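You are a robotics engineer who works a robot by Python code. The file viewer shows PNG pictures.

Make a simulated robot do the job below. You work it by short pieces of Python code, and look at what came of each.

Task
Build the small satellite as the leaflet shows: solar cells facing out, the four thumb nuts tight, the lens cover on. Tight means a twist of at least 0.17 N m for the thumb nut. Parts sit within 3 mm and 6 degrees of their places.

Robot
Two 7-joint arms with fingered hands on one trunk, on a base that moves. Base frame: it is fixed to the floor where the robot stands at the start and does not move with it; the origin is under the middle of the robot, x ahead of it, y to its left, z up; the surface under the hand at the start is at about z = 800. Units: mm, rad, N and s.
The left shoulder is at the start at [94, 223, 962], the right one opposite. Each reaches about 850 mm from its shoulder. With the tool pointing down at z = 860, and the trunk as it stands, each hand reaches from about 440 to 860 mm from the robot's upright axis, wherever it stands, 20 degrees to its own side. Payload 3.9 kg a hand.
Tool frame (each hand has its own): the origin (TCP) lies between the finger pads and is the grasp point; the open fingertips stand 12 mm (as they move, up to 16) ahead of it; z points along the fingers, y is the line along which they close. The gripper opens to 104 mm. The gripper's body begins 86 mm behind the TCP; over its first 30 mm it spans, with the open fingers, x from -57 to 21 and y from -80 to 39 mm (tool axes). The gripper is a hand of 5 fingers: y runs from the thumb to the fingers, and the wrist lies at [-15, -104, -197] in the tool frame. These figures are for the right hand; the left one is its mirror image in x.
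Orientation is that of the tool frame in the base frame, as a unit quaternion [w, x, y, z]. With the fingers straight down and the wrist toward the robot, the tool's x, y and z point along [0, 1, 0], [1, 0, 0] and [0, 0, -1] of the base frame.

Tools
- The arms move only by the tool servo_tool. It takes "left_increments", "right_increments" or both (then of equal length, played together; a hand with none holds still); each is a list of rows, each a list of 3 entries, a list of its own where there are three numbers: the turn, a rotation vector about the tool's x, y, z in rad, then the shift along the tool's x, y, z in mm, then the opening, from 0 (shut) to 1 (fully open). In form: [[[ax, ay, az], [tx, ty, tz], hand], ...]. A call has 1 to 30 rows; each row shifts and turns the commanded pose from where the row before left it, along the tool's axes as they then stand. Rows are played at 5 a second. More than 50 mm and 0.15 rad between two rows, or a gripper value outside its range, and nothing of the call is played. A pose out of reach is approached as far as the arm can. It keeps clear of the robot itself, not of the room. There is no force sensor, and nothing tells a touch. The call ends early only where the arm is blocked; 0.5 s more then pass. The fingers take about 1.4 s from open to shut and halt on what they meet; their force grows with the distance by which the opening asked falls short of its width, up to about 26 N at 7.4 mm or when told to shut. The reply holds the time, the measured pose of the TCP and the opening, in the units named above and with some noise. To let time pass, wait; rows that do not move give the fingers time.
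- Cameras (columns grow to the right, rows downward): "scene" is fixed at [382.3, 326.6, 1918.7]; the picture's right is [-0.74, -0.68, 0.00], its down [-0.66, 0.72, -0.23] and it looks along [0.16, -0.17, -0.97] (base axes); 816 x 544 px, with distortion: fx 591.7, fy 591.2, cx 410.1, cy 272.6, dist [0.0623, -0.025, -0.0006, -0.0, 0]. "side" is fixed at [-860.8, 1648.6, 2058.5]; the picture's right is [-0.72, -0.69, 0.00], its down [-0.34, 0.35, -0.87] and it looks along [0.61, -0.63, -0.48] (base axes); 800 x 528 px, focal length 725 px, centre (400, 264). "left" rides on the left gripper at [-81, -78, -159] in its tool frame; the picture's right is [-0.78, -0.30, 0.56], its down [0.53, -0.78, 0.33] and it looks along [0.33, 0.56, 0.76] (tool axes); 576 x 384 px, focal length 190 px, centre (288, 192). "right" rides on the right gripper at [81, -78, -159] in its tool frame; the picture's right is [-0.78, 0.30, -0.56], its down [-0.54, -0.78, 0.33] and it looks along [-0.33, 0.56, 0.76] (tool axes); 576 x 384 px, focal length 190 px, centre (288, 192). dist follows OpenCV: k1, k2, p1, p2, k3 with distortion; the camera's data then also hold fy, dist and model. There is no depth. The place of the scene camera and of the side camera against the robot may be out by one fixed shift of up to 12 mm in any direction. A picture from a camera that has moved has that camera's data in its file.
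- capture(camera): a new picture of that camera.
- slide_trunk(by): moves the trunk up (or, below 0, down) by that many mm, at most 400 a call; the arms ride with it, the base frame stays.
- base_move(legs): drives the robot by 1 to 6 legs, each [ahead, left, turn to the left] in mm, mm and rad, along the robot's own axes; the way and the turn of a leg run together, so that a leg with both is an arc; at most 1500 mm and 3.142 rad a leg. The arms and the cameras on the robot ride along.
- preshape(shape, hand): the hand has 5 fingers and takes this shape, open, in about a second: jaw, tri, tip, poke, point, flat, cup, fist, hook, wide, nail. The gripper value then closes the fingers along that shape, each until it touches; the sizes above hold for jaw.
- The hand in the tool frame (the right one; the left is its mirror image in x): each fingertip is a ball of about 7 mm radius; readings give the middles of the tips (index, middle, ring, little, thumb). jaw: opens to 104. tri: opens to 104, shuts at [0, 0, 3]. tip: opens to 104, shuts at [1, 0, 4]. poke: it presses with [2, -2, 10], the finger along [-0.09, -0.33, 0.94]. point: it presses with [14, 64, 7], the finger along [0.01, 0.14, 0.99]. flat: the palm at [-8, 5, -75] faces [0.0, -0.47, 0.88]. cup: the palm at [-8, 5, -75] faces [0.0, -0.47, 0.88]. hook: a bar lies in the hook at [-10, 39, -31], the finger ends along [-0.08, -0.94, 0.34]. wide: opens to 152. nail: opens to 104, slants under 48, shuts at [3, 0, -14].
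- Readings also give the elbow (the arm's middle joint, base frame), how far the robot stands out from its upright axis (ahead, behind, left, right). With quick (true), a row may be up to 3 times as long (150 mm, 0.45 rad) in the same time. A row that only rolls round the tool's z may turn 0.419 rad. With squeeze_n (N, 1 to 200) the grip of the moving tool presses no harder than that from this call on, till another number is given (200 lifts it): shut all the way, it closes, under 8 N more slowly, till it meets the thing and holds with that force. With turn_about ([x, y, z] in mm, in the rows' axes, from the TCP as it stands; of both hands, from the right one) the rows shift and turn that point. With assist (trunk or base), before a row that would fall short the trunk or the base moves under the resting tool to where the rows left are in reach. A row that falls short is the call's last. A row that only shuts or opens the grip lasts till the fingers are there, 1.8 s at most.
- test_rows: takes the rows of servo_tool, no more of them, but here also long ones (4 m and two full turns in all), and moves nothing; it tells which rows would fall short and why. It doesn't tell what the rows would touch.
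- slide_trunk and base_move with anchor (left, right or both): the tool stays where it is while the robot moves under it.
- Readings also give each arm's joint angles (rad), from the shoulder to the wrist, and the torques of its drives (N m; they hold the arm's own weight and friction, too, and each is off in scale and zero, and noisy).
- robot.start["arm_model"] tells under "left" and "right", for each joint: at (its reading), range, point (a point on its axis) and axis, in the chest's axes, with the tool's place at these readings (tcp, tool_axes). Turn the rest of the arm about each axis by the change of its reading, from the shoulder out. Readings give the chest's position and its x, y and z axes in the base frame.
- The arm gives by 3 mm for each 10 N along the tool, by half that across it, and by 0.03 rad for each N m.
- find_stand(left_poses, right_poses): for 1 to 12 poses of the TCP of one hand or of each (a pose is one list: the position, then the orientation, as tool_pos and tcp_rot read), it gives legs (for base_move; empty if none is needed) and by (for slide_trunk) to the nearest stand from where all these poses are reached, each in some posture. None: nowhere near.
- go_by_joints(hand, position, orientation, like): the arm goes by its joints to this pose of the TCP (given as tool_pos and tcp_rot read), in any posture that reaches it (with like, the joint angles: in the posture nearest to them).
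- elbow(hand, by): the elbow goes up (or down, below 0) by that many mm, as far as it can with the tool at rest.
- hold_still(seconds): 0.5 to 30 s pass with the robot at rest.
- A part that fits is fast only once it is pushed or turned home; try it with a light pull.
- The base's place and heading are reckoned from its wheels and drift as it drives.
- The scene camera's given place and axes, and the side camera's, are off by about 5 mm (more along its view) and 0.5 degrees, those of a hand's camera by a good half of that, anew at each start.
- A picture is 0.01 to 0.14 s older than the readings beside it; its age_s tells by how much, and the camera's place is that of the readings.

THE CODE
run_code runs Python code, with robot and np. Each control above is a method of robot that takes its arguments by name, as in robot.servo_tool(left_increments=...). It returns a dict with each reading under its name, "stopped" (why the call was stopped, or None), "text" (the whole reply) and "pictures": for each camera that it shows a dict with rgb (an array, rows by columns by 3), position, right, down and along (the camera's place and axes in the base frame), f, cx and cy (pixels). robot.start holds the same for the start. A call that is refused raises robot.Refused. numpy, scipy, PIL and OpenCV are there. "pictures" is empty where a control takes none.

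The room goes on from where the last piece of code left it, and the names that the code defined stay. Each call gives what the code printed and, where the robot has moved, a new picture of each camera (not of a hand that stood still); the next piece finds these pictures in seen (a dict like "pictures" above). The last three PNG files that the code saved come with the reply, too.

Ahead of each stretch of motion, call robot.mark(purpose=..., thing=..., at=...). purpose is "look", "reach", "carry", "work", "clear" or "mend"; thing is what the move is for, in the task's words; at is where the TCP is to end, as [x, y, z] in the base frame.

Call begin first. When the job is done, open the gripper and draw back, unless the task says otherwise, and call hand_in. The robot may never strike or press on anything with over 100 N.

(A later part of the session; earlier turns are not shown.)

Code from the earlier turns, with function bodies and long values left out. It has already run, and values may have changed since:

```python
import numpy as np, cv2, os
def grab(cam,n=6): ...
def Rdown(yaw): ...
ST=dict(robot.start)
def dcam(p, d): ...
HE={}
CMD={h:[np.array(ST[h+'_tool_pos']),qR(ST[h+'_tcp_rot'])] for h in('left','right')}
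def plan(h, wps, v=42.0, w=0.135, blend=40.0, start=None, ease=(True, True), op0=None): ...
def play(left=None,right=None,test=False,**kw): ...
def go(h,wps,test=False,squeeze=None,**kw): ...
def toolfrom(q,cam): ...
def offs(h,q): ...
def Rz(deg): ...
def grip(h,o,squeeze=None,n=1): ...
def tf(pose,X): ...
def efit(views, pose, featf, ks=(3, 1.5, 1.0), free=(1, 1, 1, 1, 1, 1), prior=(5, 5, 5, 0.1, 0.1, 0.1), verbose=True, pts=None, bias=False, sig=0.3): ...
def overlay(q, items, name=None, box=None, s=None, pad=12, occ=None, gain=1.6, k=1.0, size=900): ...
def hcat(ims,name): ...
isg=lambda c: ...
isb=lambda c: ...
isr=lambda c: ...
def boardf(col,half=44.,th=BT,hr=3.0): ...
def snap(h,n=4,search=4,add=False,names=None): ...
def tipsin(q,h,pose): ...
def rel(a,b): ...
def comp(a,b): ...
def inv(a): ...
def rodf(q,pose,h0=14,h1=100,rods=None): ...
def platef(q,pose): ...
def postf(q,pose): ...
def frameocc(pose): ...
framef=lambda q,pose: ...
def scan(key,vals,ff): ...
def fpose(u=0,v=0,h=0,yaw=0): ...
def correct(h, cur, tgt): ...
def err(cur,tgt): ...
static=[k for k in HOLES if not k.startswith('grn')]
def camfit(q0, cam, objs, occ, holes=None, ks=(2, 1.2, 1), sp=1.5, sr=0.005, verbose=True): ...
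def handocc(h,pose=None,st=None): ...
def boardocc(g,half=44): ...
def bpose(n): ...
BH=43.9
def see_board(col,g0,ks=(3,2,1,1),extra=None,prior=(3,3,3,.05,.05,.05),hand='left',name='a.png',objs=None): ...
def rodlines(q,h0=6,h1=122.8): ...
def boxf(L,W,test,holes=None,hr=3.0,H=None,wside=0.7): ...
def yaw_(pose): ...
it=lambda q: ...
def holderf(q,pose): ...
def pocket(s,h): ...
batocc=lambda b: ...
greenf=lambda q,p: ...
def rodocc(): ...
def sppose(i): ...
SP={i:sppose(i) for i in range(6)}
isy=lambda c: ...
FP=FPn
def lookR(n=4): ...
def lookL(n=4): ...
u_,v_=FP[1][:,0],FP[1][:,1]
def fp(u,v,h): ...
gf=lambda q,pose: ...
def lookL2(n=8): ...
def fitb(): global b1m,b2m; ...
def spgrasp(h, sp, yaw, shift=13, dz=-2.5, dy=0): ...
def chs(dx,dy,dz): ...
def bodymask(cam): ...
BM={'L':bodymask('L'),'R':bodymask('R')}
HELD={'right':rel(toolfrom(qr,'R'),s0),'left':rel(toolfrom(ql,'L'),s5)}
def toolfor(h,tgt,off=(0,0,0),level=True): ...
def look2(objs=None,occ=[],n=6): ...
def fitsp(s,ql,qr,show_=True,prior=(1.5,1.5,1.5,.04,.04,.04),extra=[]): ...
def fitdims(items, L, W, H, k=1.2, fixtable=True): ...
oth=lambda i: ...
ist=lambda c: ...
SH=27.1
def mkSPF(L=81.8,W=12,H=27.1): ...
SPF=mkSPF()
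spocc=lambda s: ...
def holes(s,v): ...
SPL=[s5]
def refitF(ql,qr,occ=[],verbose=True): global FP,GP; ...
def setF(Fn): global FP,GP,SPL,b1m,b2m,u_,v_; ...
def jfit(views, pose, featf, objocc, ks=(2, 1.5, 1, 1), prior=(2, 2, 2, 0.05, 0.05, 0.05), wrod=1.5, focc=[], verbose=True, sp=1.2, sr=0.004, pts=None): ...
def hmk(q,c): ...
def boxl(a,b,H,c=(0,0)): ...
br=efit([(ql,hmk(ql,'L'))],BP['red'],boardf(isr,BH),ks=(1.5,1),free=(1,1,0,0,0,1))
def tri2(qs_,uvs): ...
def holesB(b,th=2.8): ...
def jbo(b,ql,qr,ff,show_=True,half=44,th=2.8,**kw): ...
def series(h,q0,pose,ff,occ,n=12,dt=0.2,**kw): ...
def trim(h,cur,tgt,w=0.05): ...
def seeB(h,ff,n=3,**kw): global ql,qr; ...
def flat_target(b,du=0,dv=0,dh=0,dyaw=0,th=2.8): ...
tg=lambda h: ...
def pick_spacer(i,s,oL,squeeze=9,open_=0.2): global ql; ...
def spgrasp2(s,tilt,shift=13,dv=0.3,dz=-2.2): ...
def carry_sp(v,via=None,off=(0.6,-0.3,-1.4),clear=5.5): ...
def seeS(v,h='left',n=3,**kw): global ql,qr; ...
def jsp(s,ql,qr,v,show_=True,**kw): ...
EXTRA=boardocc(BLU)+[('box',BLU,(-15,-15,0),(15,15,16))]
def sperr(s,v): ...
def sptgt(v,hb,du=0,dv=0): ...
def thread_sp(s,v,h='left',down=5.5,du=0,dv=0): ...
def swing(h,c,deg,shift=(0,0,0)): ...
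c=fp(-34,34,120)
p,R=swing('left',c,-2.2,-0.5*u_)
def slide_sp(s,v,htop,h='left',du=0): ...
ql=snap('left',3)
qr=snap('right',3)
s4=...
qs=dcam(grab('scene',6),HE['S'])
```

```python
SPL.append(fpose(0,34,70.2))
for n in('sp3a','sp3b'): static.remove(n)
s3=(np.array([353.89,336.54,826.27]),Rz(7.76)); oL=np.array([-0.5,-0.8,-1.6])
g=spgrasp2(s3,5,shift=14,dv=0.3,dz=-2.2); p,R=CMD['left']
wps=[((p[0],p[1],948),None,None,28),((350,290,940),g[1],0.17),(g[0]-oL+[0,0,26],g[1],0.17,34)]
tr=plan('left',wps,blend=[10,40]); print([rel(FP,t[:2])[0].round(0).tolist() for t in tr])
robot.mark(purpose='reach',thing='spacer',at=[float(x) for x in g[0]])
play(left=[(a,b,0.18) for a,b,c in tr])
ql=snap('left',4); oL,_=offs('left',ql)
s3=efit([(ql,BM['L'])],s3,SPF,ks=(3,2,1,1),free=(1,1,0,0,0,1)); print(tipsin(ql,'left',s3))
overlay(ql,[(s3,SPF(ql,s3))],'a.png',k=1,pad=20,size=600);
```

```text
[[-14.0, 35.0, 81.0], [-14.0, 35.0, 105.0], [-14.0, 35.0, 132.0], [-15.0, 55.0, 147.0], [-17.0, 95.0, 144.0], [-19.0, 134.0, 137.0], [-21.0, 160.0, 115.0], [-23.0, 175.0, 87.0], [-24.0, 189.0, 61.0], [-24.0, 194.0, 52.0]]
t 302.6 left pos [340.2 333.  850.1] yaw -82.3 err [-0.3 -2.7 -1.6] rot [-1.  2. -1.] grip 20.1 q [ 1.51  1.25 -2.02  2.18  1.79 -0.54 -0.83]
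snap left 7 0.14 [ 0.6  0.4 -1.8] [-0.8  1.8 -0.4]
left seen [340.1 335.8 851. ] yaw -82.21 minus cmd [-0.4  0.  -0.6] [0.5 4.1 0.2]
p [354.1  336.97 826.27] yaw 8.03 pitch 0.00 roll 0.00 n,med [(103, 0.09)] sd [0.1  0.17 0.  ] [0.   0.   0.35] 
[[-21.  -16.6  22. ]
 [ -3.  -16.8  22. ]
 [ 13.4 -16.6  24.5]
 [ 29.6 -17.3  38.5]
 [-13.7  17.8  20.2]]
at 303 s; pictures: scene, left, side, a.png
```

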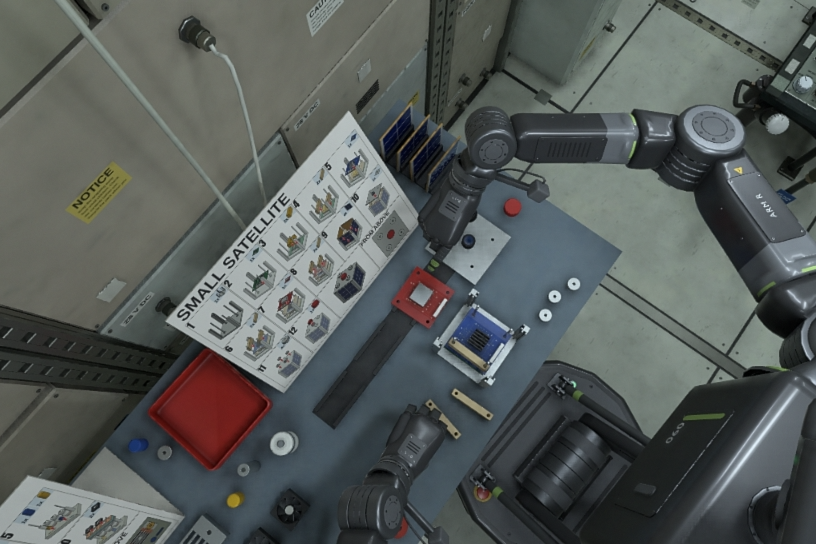

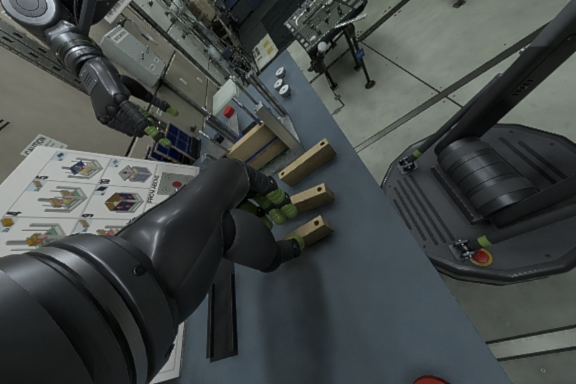

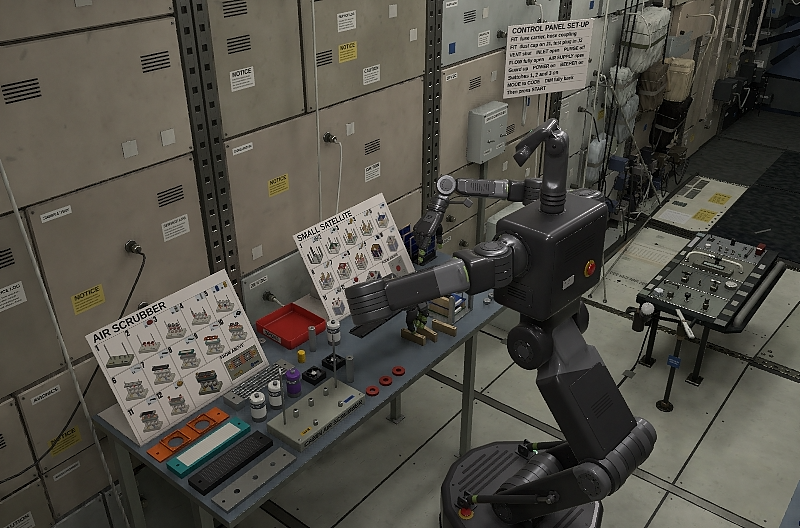

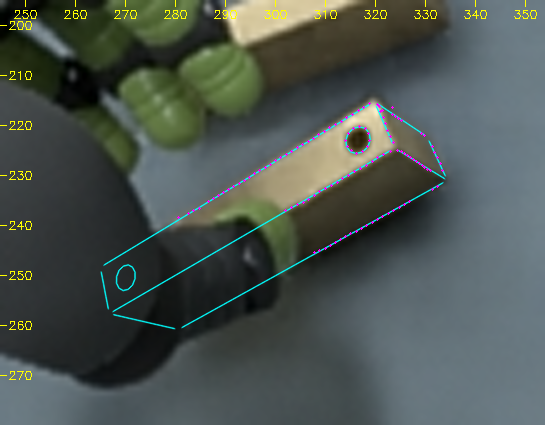

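```python
p,R=CMD['left']; p=p+[0,0.3,-26.8]
go('left',[(p,R,None,10)])
grip('left',0.075,200)
ql=snap('left',3); offs('left',ql); s3=efit([(ql,BM['L'])],(s3[0],Rz(yaw_(s3)+3)),SPF,ks=(4,3,2,1,1),prior=(2,2,.3,.05,.01,.1)); print(tipsin(ql,'left',s3))
HELD['left']=rel(toolfrom(ql,'L'),s3)
overlay(ql,[(s3,SPF(ql,s3))],'a.png',k=1,pad=20,size=600);
```

```text
t 306.3 left pos [341.2 334.6 823.1] yaw -82.3 err [ 0.7 -1.4 -1.8] rot [-1.  2. -1.] grip 20.1 q [ 1.47  1.21 -2.07  2.13  1.79 -0.47 -0.88]
t 307.5 left pos [341.4 334.3 823. ] yaw -82.3 err [ 0.9 -1.7 -1.9] rot [-1.  2. -1.] grip 9.7 q [ 1.47  1.21 -2.07  2.13  1.79 -0.47 -0.88]
[[-5.8, 12.6, 4.1], [11.2, 10.7, 3.5], [28.0, 8.7, -0.5], [42.6, 9.1, -12.1], [-0.7, -10.8, 1.3]]
snap left 7 0.11 [ 0.7 -0.   1. ] [-0.1  0.3 -1.5]
left seen [340.3 335.8 823.4] yaw -82.25 minus cmd [-0.2 -0.2 -1.5] [-0.3  3.6 -0.4]
p [353.39 338.4  826.28] yaw 14.90 pitch -0.04 roll -0.89 n,med [(102, 0.08)] sd [0.16 0.25 0.29] [0.51 0.41 0.42] 
[[-20.7 -11.1  -6. ]
 [ -3.6 -11.3  -5.7]
 [ 13.4 -11.1  -1.9]
 [ 28.  -12.5   9.6]
 [-12.7  11.6  -4.9]]
at 308 s; pictures: scene, left, side, a.png
```

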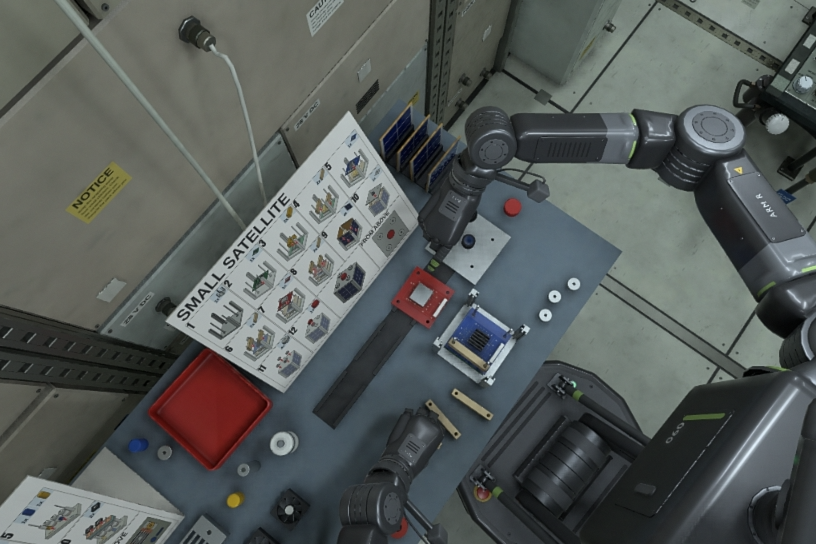

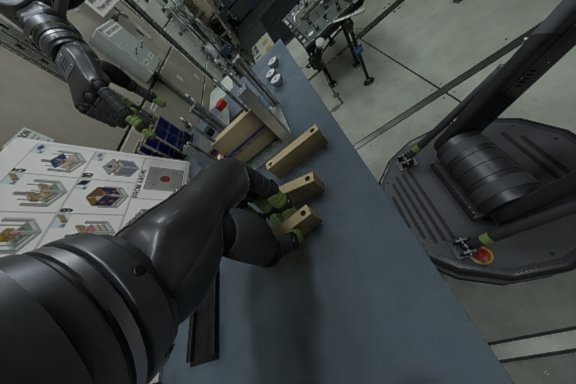

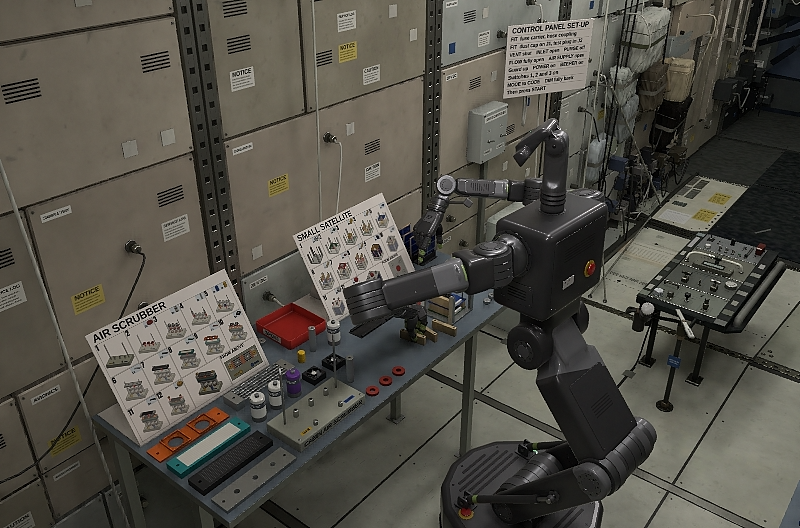

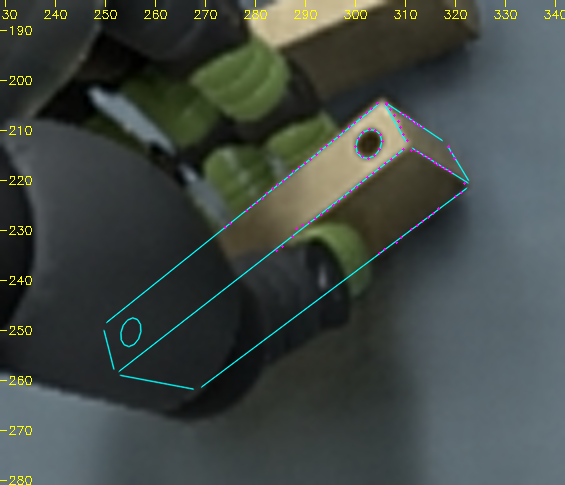

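```python
def carry2(v,off=(0.,-0.6,-1.6),clear=5.5,lift=50,back=3):
    tL=toolfor('left',fpose(0,v,122.8+clear+SH),off,level=False); p,R=CMD['left']
    via=np.array([0.6*p[0]+0.4*tL[0][0],min(p[1]+back,275),tL[0][2]+8])
    wps=[(p+[0,back,lift],R,None,20),(via,tL[1],None,36),(tL[0]+[0,0,6],tL[1],None,36),(tL[0],tL[1],None,7)]
    tr=plan('left',wps,blend=[15,25,4]); print([rel(FP,t[:2])[0].round(0).tolist() for t in tr]); return tr
robot.mark(purpose='carry',thing='spacer',at=[float(x) for x in fp(-14,-33,72)])
play(left=carry2(-34))
s3=seeS(-34,ks=(4,3,2,1.5,1))
```

```text
[[-24.0, 195.0, 31.0], [-24.0, 196.0, 48.0], [-24.0, 196.0, 67.0], [-23.0, 185.0, 92.0], [-20.0, 165.0, 118.0], [-18.0, 145.0, 145.0], [-16.0, 116.0, 161.0], [-16.0, 82.0, 162.0], [-15.0, 49.0, 161.0], [-14.0, 15.0, 161.0], [-14.0, -18.0, 160.0], [-13.0, -32.0, 156.0], [-13.0, -32.0, 154.0]]
t 311.9 left pos [375.2 111.  951.8] yaw -90.9 err [-1.2 -0.8 -2.1] rot [-0. -1. -2.] grip 7.3 q [ 1.78  0.51 -1.92  2.04  1.72 -0.56 -0.17]
snap left 9 0.1 [ 1.7 -0.5 -0.2] [ 2.  -1.1 -1.7]
snap right 10 0.13 [ 1.2  1.8 -0.9] [ 1.4  0.1 -1.6]
p [389.98 112.74 953.8 ] yaw 5.68 pitch -0.46 roll -1.85 [[(117, 0.07), (226, 0.1)], [(65, 0.27), (194, 0.19)]] sd [0.11 0.16 0.19] [0.33 0.21 0.21] cam [[-0.6, -0.2, 0.3], [-0.1, 0.6, -0.2]] bias [-0.   -0.03]
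 bottom holes minus rod tips [[0.53, 0.48, 3.83], [0.52, -0.26, 4.37]]  top [[0.32, 1.36], [0.32, 0.61]]
left seen [375.8 111.2 951.3] yaw -91.03 minus cmd [-0.6 -0.6 -2.6] [ 1.1  0.5 -3.7]
 in-hand change [ 0.89  0.98 -0.4 ] [-1.92 -0.47 -0.42]
at 313 s; pictures: scene, left, side, a.png
```

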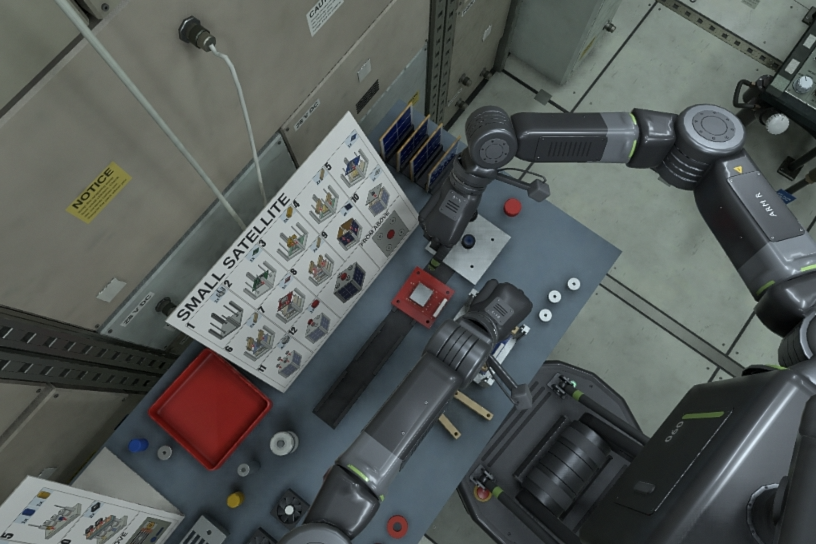

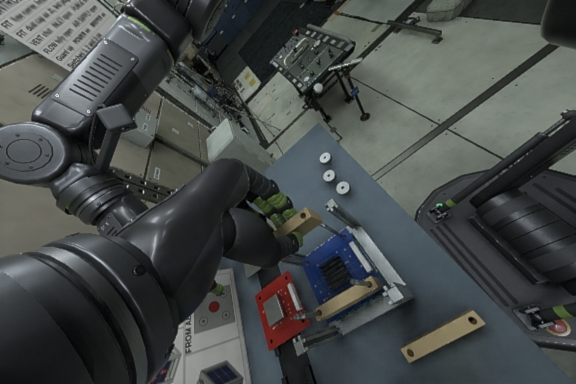

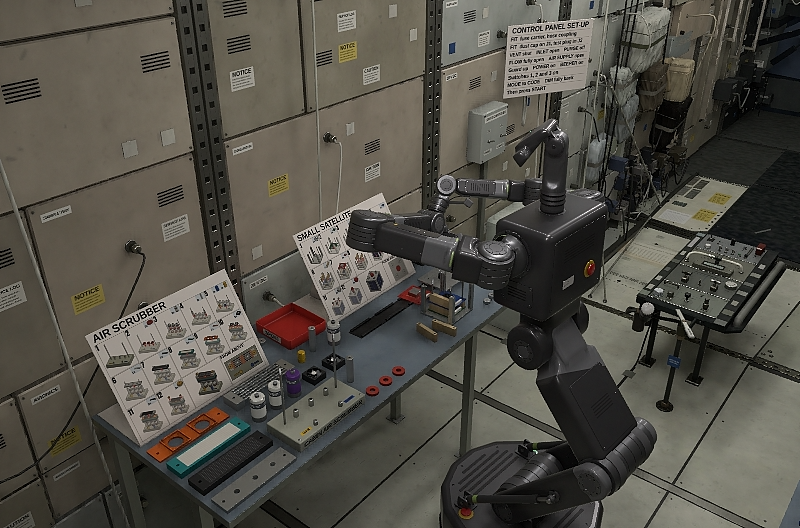

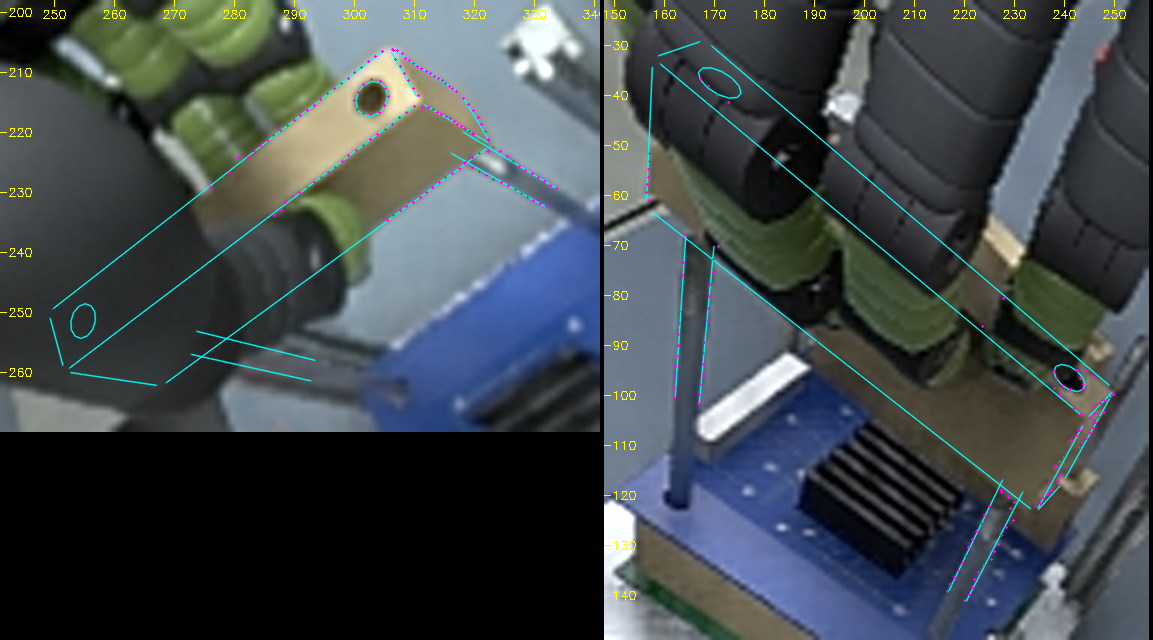

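```python
thread_sp(s3,-34,down=9,du=0.25)
s3=seeS(-34,ks=(4,3,2,1.5,1))
```

```text
t 316.8 left pos [375.4 110.3 941.6] yaw -90.1 err [-0.7 -1.2 -3.3] rot [ 2. -0.  1.] grip 6.7 q [ 1.78  0.5  -1.94  2.04  1.67 -0.54 -0.13]
[12.47, -1.32, 6.9, -0.46, 0.1, 1.0, 0.01]
snap left 9 0.09 [ 2.1  0.  -0.5] [ 0.5 -0.1 -0.1]
snap right 11 0.14 [ 1.2  2.9 -1. ] [4.9 0.5 0.8]
p [389.12 113.69 945.77] yaw 6.00 pitch 0.51 roll -3.13 [[(116, 0.13), (219, 0.12)], [(86, 0.31), (199, 0.18)]] sd [0.11 0.17 0.19] [0.32 0.22 0.21] cam [[-0.6, 0.1, 0.1], [-0.1, -0.3, -0.1]] bias [-0.04  0.05]
 bottom holes minus rod tips [[-0.68, 0.74, -3.6], [-0.69, 0.36, -4.2]]  top [[-0.44, 2.22], [-0.44, 1.84]]
left seen [375.3 110.9 943.3] yaw -90.06 minus cmd [-0.9 -0.5 -1.7] [0.6 2.1 2. ]
 in-hand change [-0.15  0.97  0.1 ] [-1.26  0.9  -0.61]
at 318 s; pictures: scene, left, side, a.png
```

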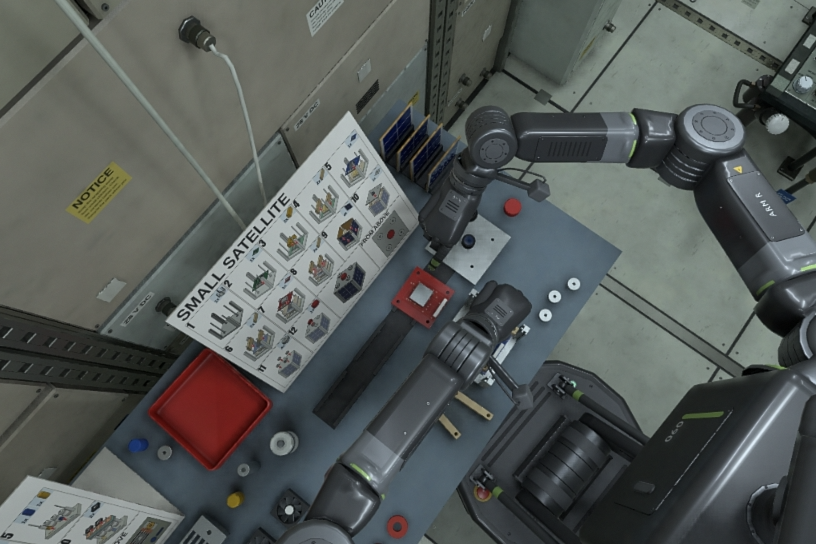

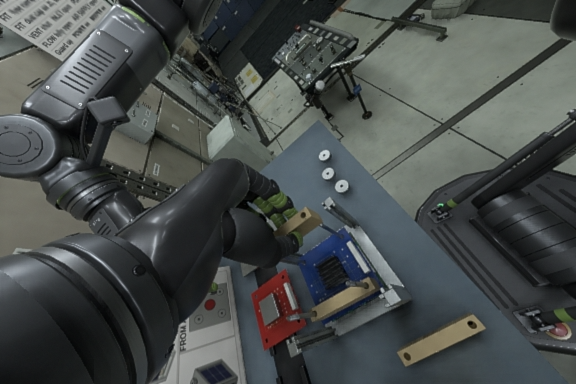

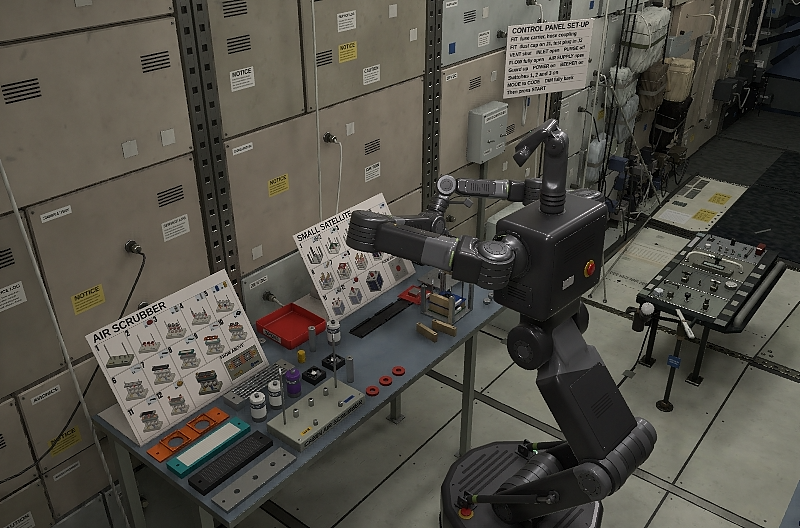

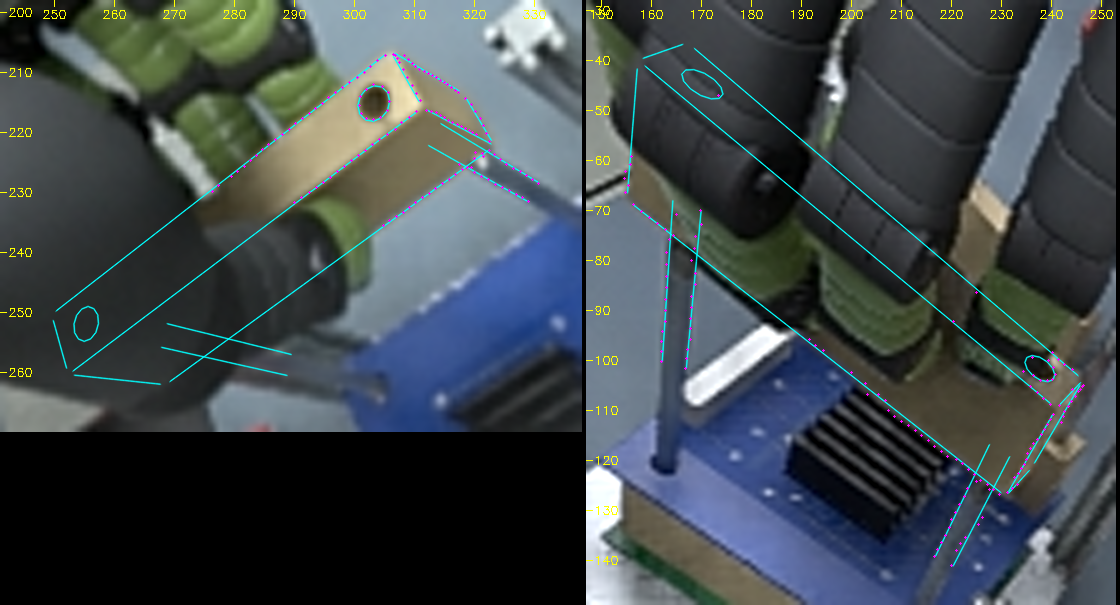

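```python
slide_sp(s3,-34,70+6,du=0.3)
robot.mark(purpose='clear',thing='spacer',at=[float(x) for x in CMD['left'][0]+[0,0,70]])
grip('left',0.18,200)
ql=snap('left',3); qr=snap('right',3); offs('left',ql); offs('right',qr)
s3=efit([(ql,BM['L']+frameocc(FP)),(qr,BM['R']+frameocc(FP))],fpose(0,-34,70),SPF,ks=(2.5,1.5,1),prior=(.5,.5,3,.01,.01,.01)); err(s3,fpose(0,-34,70))
REF=boardf(isr,BH)
br=efit([(qr,hmk(qr,'R'))],br,REF,ks=(2,1),free=(1,1,0,0,0,1))
hcat([overlay(qr,[(s3,SPF(qr,s3))],None,k=1,pad=20,size=600),overlay(qr,[(br,REF(qr,br)+boxl(16,17.7,12,(4.3,0)))],None,k=0,pad=6,size=700)],'a.png')
```

```text
t 321.7 left pos [375.5 108.8 873.8] yaw -90.0 err [-1.6 -0.7 -1. ] rot [ 5.  1. -2.] grip 7.6 q [ 1.68  0.42 -2.05  1.96  1.5  -0.47 -0.05]
[13.51, -0.14, 6.83, 0.28, 0.02, 0.86, -0.01]
t 322.9 left pos [375.2 108.5 873.5] yaw -90.0 err [-1.9 -1.  -1.3] rot [ 5.  1. -2.] grip 18.8 q [ 1.68  0.42 -2.05  1.96  1.5  -0.47 -0.05]
[[-6.8, 16.6, 4.0], [10.5, 16.7, 4.4], [28.2, 17.1, -0.7], [41.5, 18.2, -11.6], [0.0, -17.6, 3.1]]
snap left 7 0.1 [ 0.7 -0.7  0.3] [ 1.2 -0.6 -0.4]
snap right 10 0.12 [ 1.1  1.2 -1. ] [ 0.1  0.5 -2.3]
left seen [376.1 109.6 872.9] yaw -90.10 minus cmd [-1.   0.1 -2. ] [ 0.7  1.7 -3.7]
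right seen [536.4  57.9 924.6] yaw 98.17 minus cmd [ 1.4 -2.1 -0.4] [-2.3  3.   3. ]
p [389.33 112.14 870.21] yaw 5.86 pitch 0.10 roll 0.07 n,med [(94, 0.1), (57, 0.15)] sd [0.07 0.1  0.16] [0.3  0.22 0.2 ] 
  error u,v,h [-0.4   0.46  0.4 ] rot deg [ 0.07  0.1  -0.45]
p [516.92 148.78 808.34] yaw 8.17 pitch 0.00 roll 0.00 n,med [(198, 0.17)] sd [0.09 0.1  0.  ] [0.   0.   0.14]
at 324 s; pictures: scene, left, side, a.png
```

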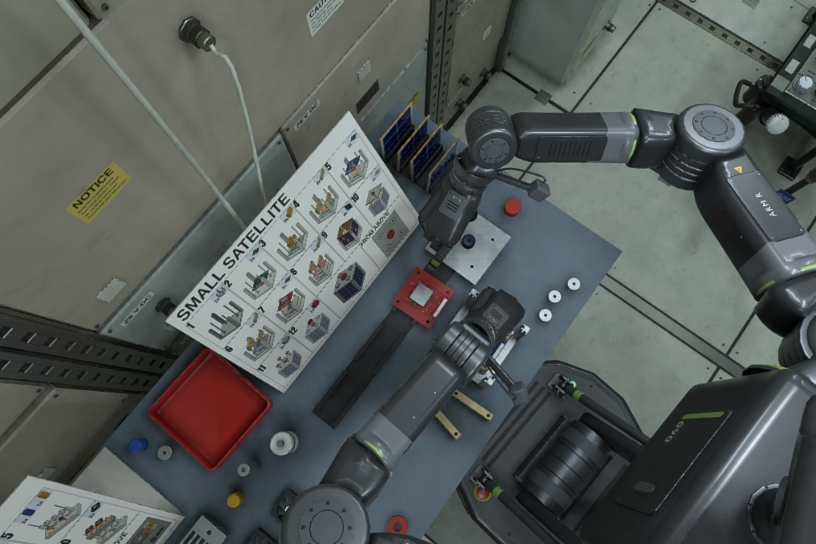

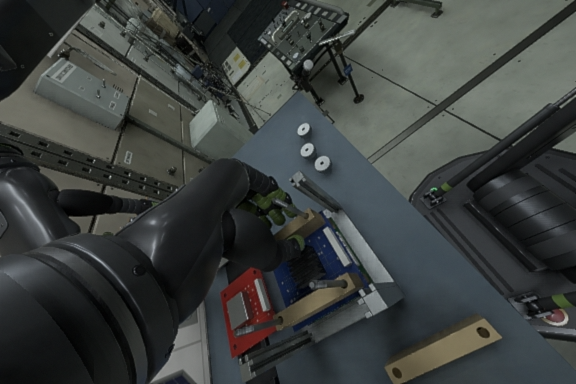

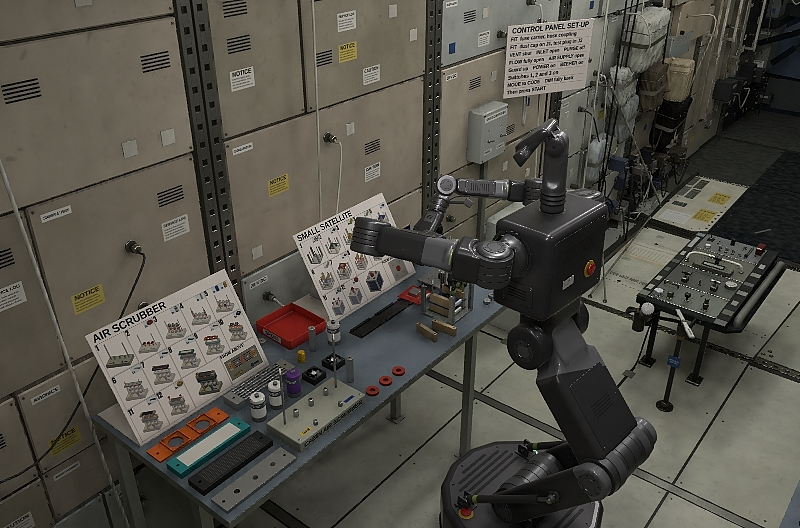

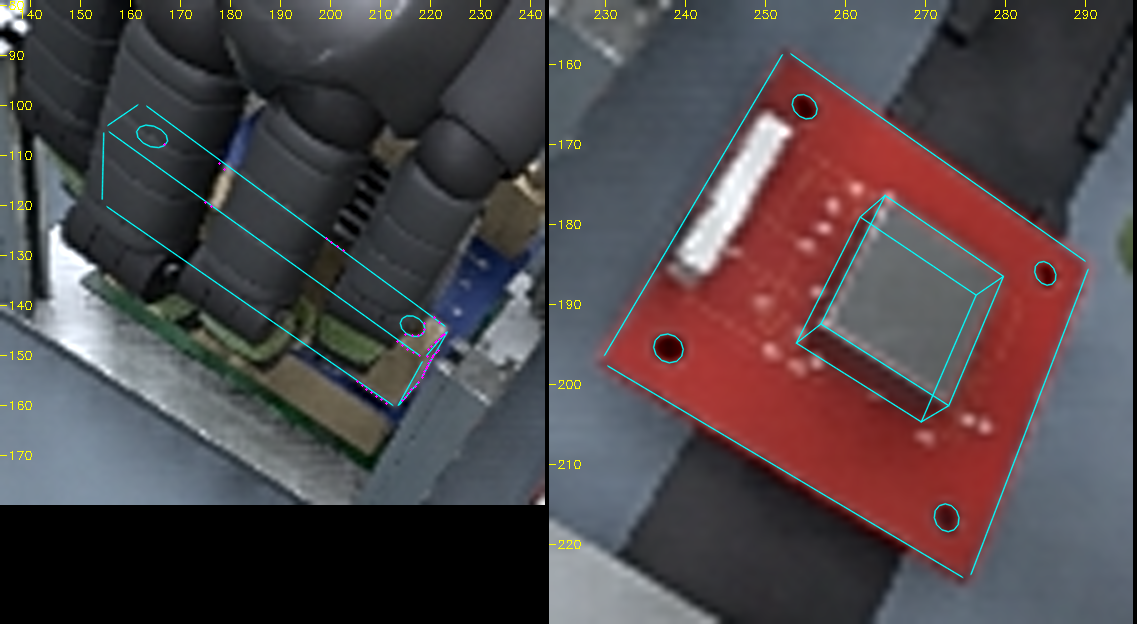

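```python
SPL.append(fpose(0,-34,70.2))
s2=(np.array([340.39,290.82,826.27]),Rz(-5.8)); oL=np.array([-0.4,0,-1.0]); oR=np.array([1.2,-1.2,-0.4])
g2=spgrasp2(s2,2,shift=14,dv=0.2,dz=-2.2); p,R=CMD['left']
tl=plan('left',[((p[0],p[1],950),None,None,28),((340,255,948),g2[1],None),(g2[0]-oL+[0,0,26],g2[1],None,30)],blend=[10,25]); print([rel(FP,t[:2])[0].round(0).tolist() for t in tl])
gr=(tf(br,(2,0,12+3.8-14.5)).reshape(3),Rdown(yaw_(br)+90))
trr=plan('right',[(gr[0]-oR+[0,-8,70],gr[1],0.55),(gr[0]-oR+[0,0,28],gr[1],0.42)],blend=20)
robot.mark(purpose='reach',thing='red board',at=[float(x) for x in gr[0]])
play(left=tl,right=trr); print(ST['right_fingertips'])
ql=snap('left',4); oL,_=offs('left',ql); qr=snap('right',4); oR,_=offs('right',qr)
s2=efit([(ql,BM['L'])],s2,SPF,ks=(3,2,1,1),free=(1,1,0,0,0,1)); print(tipsin(ql,'left',s2))
br=efit([(qr,hmk(qr,'R'))],br,REF,ks=(2,1),free=(1,1,0,0,0,1)); print(tipsin(qr,'right',comp(br,(np.array([0,0,12.]),np.eye(3)))))
hcat([overlay(ql,[(s2,SPF(ql,s2))],None,k=1,pad=20,size=600),overlay(qr,[(br,REF(qr,br)+boxl(16,17.7,12,(4.3,0)))],None,k=0,pad=6,size=700)],'a.png')
```

```text
[[-13.0, -35.0, 84.0], [-13.0, -35.0, 110.0], [-13.0, -35.0, 138.0], [-17.0, -7.0, 150.0], [-23.0, 35.0, 149.0], [-28.0, 76.0, 149.0], [-34.0, 114.0, 140.0], [-37.0, 128.0, 114.0], [-39.0, 139.0, 86.0], [-42.0, 149.0, 60.0], [-43.0, 153.0, 51.0]]
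t 327.3 left pos [326.4 291.  849.1] yaw -95.6 err [-0.5 -1.4 -2. ] rot [ 1. -2.  3.] grip 18.4 q [ 1.59  1.06 -2.08  2.18  1.77 -0.6  -0.83]
t 327.3 right pos [519.  152.5 837.3] yaw 98.1 err [ 1.3  2.2 -0.7] rot [-4.  4. -0.] grip 44.0 q [ 1.2   0.38 -1.39  1.3   1.71 -1.08 -0.95]
[[0.6, 28.5, -13.8], [-8.9, -4.2, -47.2], [-24.8, -6.6, -55.1], [-35.8, -7.7, -62.2], [0.9, -30.3, -15.8]]
snap left 7 0.2 [ 1.2 -0.5 -0.9] [-0.1 -0.8  0.2]
left seen [326.6 292.6 848.9] yaw -95.74 minus cmd [-0.3  0.1 -2.1] [-1.2 -0.7  1.2]
snap right 6 0.13 [-0.2  2.5 -0. ] [ 1.3  0.1 -0.2]
right seen [519.6 151.8 838. ] yaw 98.19 minus cmd [ 1.9  1.6 -0. ] [-3.3  3.9  0.2]
p [340.41 290.9  826.27] yaw -5.55 pitch 0.00 roll 0.00 n,med [(114, 0.09)] sd [0.1  0.17 0.  ] [0.   0.   0.35] 
[[-20.8 -16.4  19.3]
 [ -3.5 -16.5  18.9]
 [ 14.2 -16.8  24. ]
 [ 28.  -18.4  35. ]
 [-13.5  16.4  19. ]]
p [516.96 148.74 808.34] yaw 8.16 pitch 0.00 roll 0.00 n,med [(154, 0.16)] sd [0.08 0.07 0.  ] [0.   0.   0.11] 
[[  2.5  31.2  31.4]
 [ 12.2  -1.4  64.8]
 [ 28.1  -3.7  72.7]
 [ 39.2  -4.8  79.7]
 [  2.3 -27.6  33.5]]
at 327 s; pictures: scene, right, left, side, a.png
```

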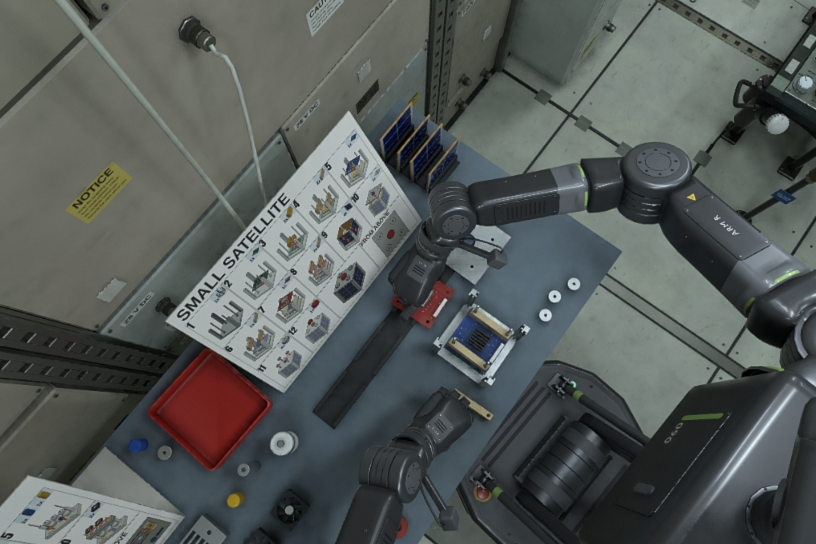

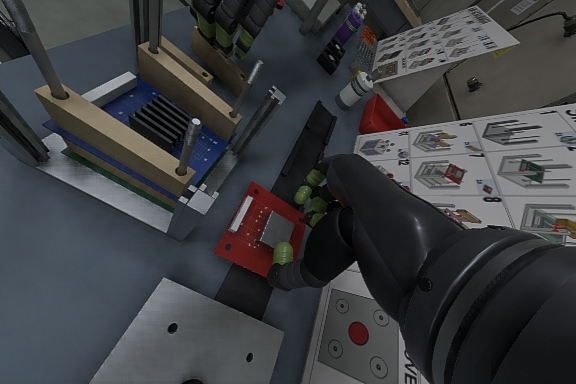

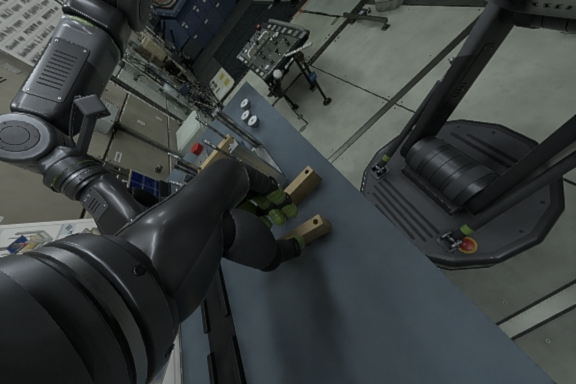

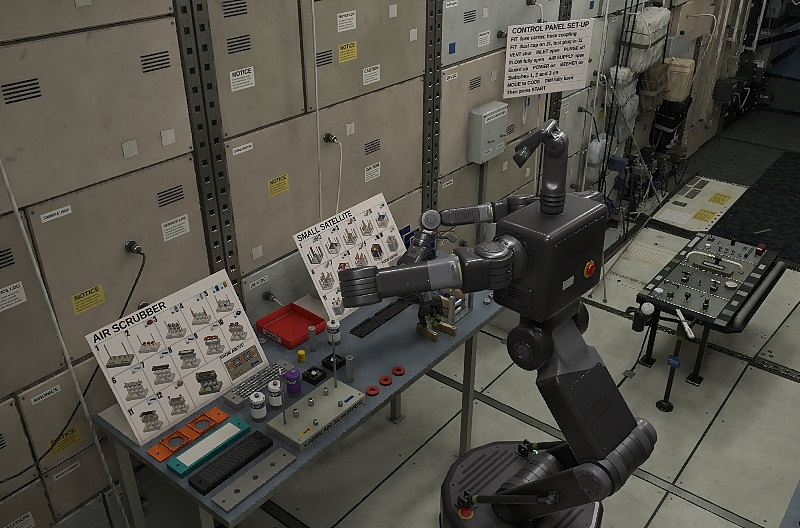

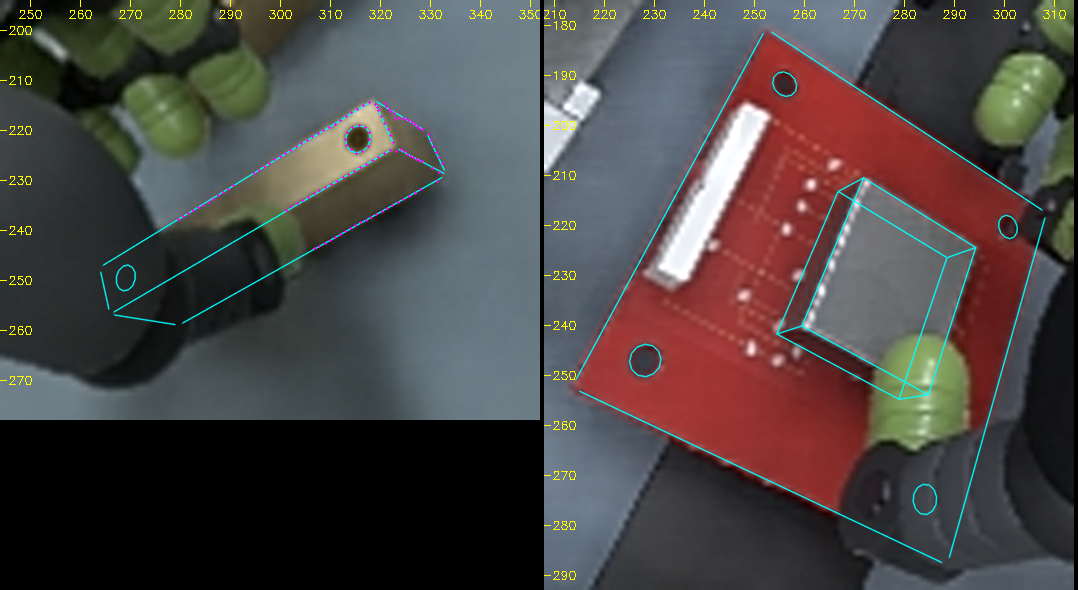

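```python
pl,Rl=CMD['left']; pr,Rr=CMD['right']
play(left=plan('left',[(pl+[0,0,-24.5],Rl,None,9)]),right=plan('right',[(pr-2.0*u_-1.5*v_+[0,0,-29],Rr,None,9)]))
qr=snap('right',3); offs('right',qr); tp=tipsin(qr,'right',comp(br,(np.array([0,0,12.]),np.eye(3)))); print(tp[[0,4]])
ql=snap('left',3); offs('left',ql); print(tipsin(ql,'left',s2))
for n in('red1','red2','red3','red4','sp2a','sp2b'): static.remove(n)
if 1<tp[0,2]<4.5:
    grip('right',0.22,8); grip('left',0.075,200)
    qr=snap('right',3); br=efit([(qr,hmk(qr,'R'))],br,REF,ks=(2,1),prior=(2,2,.3,.02,.02,.05)); HELD['right']=rel(toolfrom(qr,'R'),br); print(tipsin(qr,'right',comp(br,(np.array([0,0,12.]),np.eye(3))))[[0,4]])
    ql=snap('left',3); s2=efit([(ql,BM['L'])],(s2[0],Rz(yaw_(s2)+4)),SPF,ks=(4,3,2,1,1),prior=(2,2,.3,.05,.01,.1)); HELD['left']=rel(toolfrom(ql,'L'),s2); print(tipsin(ql,'left',s2))
hcat([overlay(ql,[(s2,SPF(ql,s2))],None,k=1,pad=20,size=600),overlay(qr,[(br,REF(qr,br)+boxl(16,17.7,12,(4.3,0)))],None,k=0,pad=6,size=700)],'a.png')
```

```text
t 328.6 left pos [327.5 291.8 824.2] yaw -95.6 err [ 0.6 -0.6 -2.4] rot [-1.  2.  3.] grip 18.4 q [ 1.52  1.03 -2.09  2.14  1.74 -0.55 -0.86]
t 328.6 right pos [517.4 148.8 810.4] yaw 98.1 err [1.5 0.2 1.4] rot [-4.  4. -0.] grip 44.0 q [ 1.15  0.37 -1.39  1.27  1.7  -1.05 -1.  ]
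snap right 4 0.07 [ 0.7  1.6 -1.2] [0.7 1.2 1.5]
right seen [517.5 148.9 810. ] yaw 98.16 minus cmd [1.6 0.3 0.9] [-1.6  4.1 -0.3]
[[  0.   28.6   3.4]
 [ -0.3 -30.2   5.5]]
snap left 6 0.12 [ 1.4 -1.1 -1.2] [-5.8 -5.1  5.5]
left seen [326.9 293.  825.5] yaw -95.64 minus cmd [ 0.   0.6 -1.1] [ 0.3 -8.   3.1]
[[-20.5 -15.9  -4.3]
 [ -3.1 -16.1  -4.5]
 [ 14.5 -16.3   0.7]
 [ 28.2 -17.8  11.8]
 [-13.2  16.9  -4.4]]
t 329.8 right pos [517.4 149.3 810.7] yaw 98.1 err [1.5 0.7 1.7] rot [-4.  4. -0.] grip 31.7 q [ 1.15  0.37 -1.39  1.27  1.7  -1.05 -1.  ]
[[2.5, 22.9, -13.9], [-9.4, -3.8, -53.9], [-25.2, -7.0, -62.4], [-36.7, -7.9, -67.1], [1.7, -24.5, -15.9]]
t 330.9 left pos [327.5 291.9 824.2] yaw -95.6 err [ 0.6 -0.5 -2.4] rot [-1.  2.  3.] grip 11.0 q [ 1.52  1.03 -2.09  2.14  1.74 -0.55 -0.86]
[[-4.9, 11.7, 4.6], [10.6, 11.6, 2.8], [27.2, 10.1, 0.4], [43.3, 8.6, -12.1], [-1.4, -10.6, 2.4]]
snap right 2 0.01 [-0.2  0.8 -1. ] [  0.7  -2.6 -12.6]
p [514.75 150.86 808.38] yaw 8.86 pitch -0.61 roll 0.12 n,med [(96, 0.18)] sd [0.14 0.25 0.29] [0.38 0.6  0.18] 
[[ -1.1  21.6   2.8]
 [ -0.2 -25.8   5.3]]
snap left 4 0.08 [ 1.3  0.3 -3.3] [-5.  -4.2  8.1]
p [341.17 292.22 826.37] yaw -0.40 pitch 0.22 roll 3.38 n,med [(109, 0.13)] sd [0.14 0.27 0.29] [0.52 0.35 0.44] 
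[[-20.   -8.6  -3.6]
 [ -4.6  -9.8  -1.6]
 [ 12.1  -9.6   1. ]
 [ 28.1  -8.5  13.6]
 [-14.4  13.4  -3.4]]
at 331 s; pictures: scene, right, left, side, a.png
```

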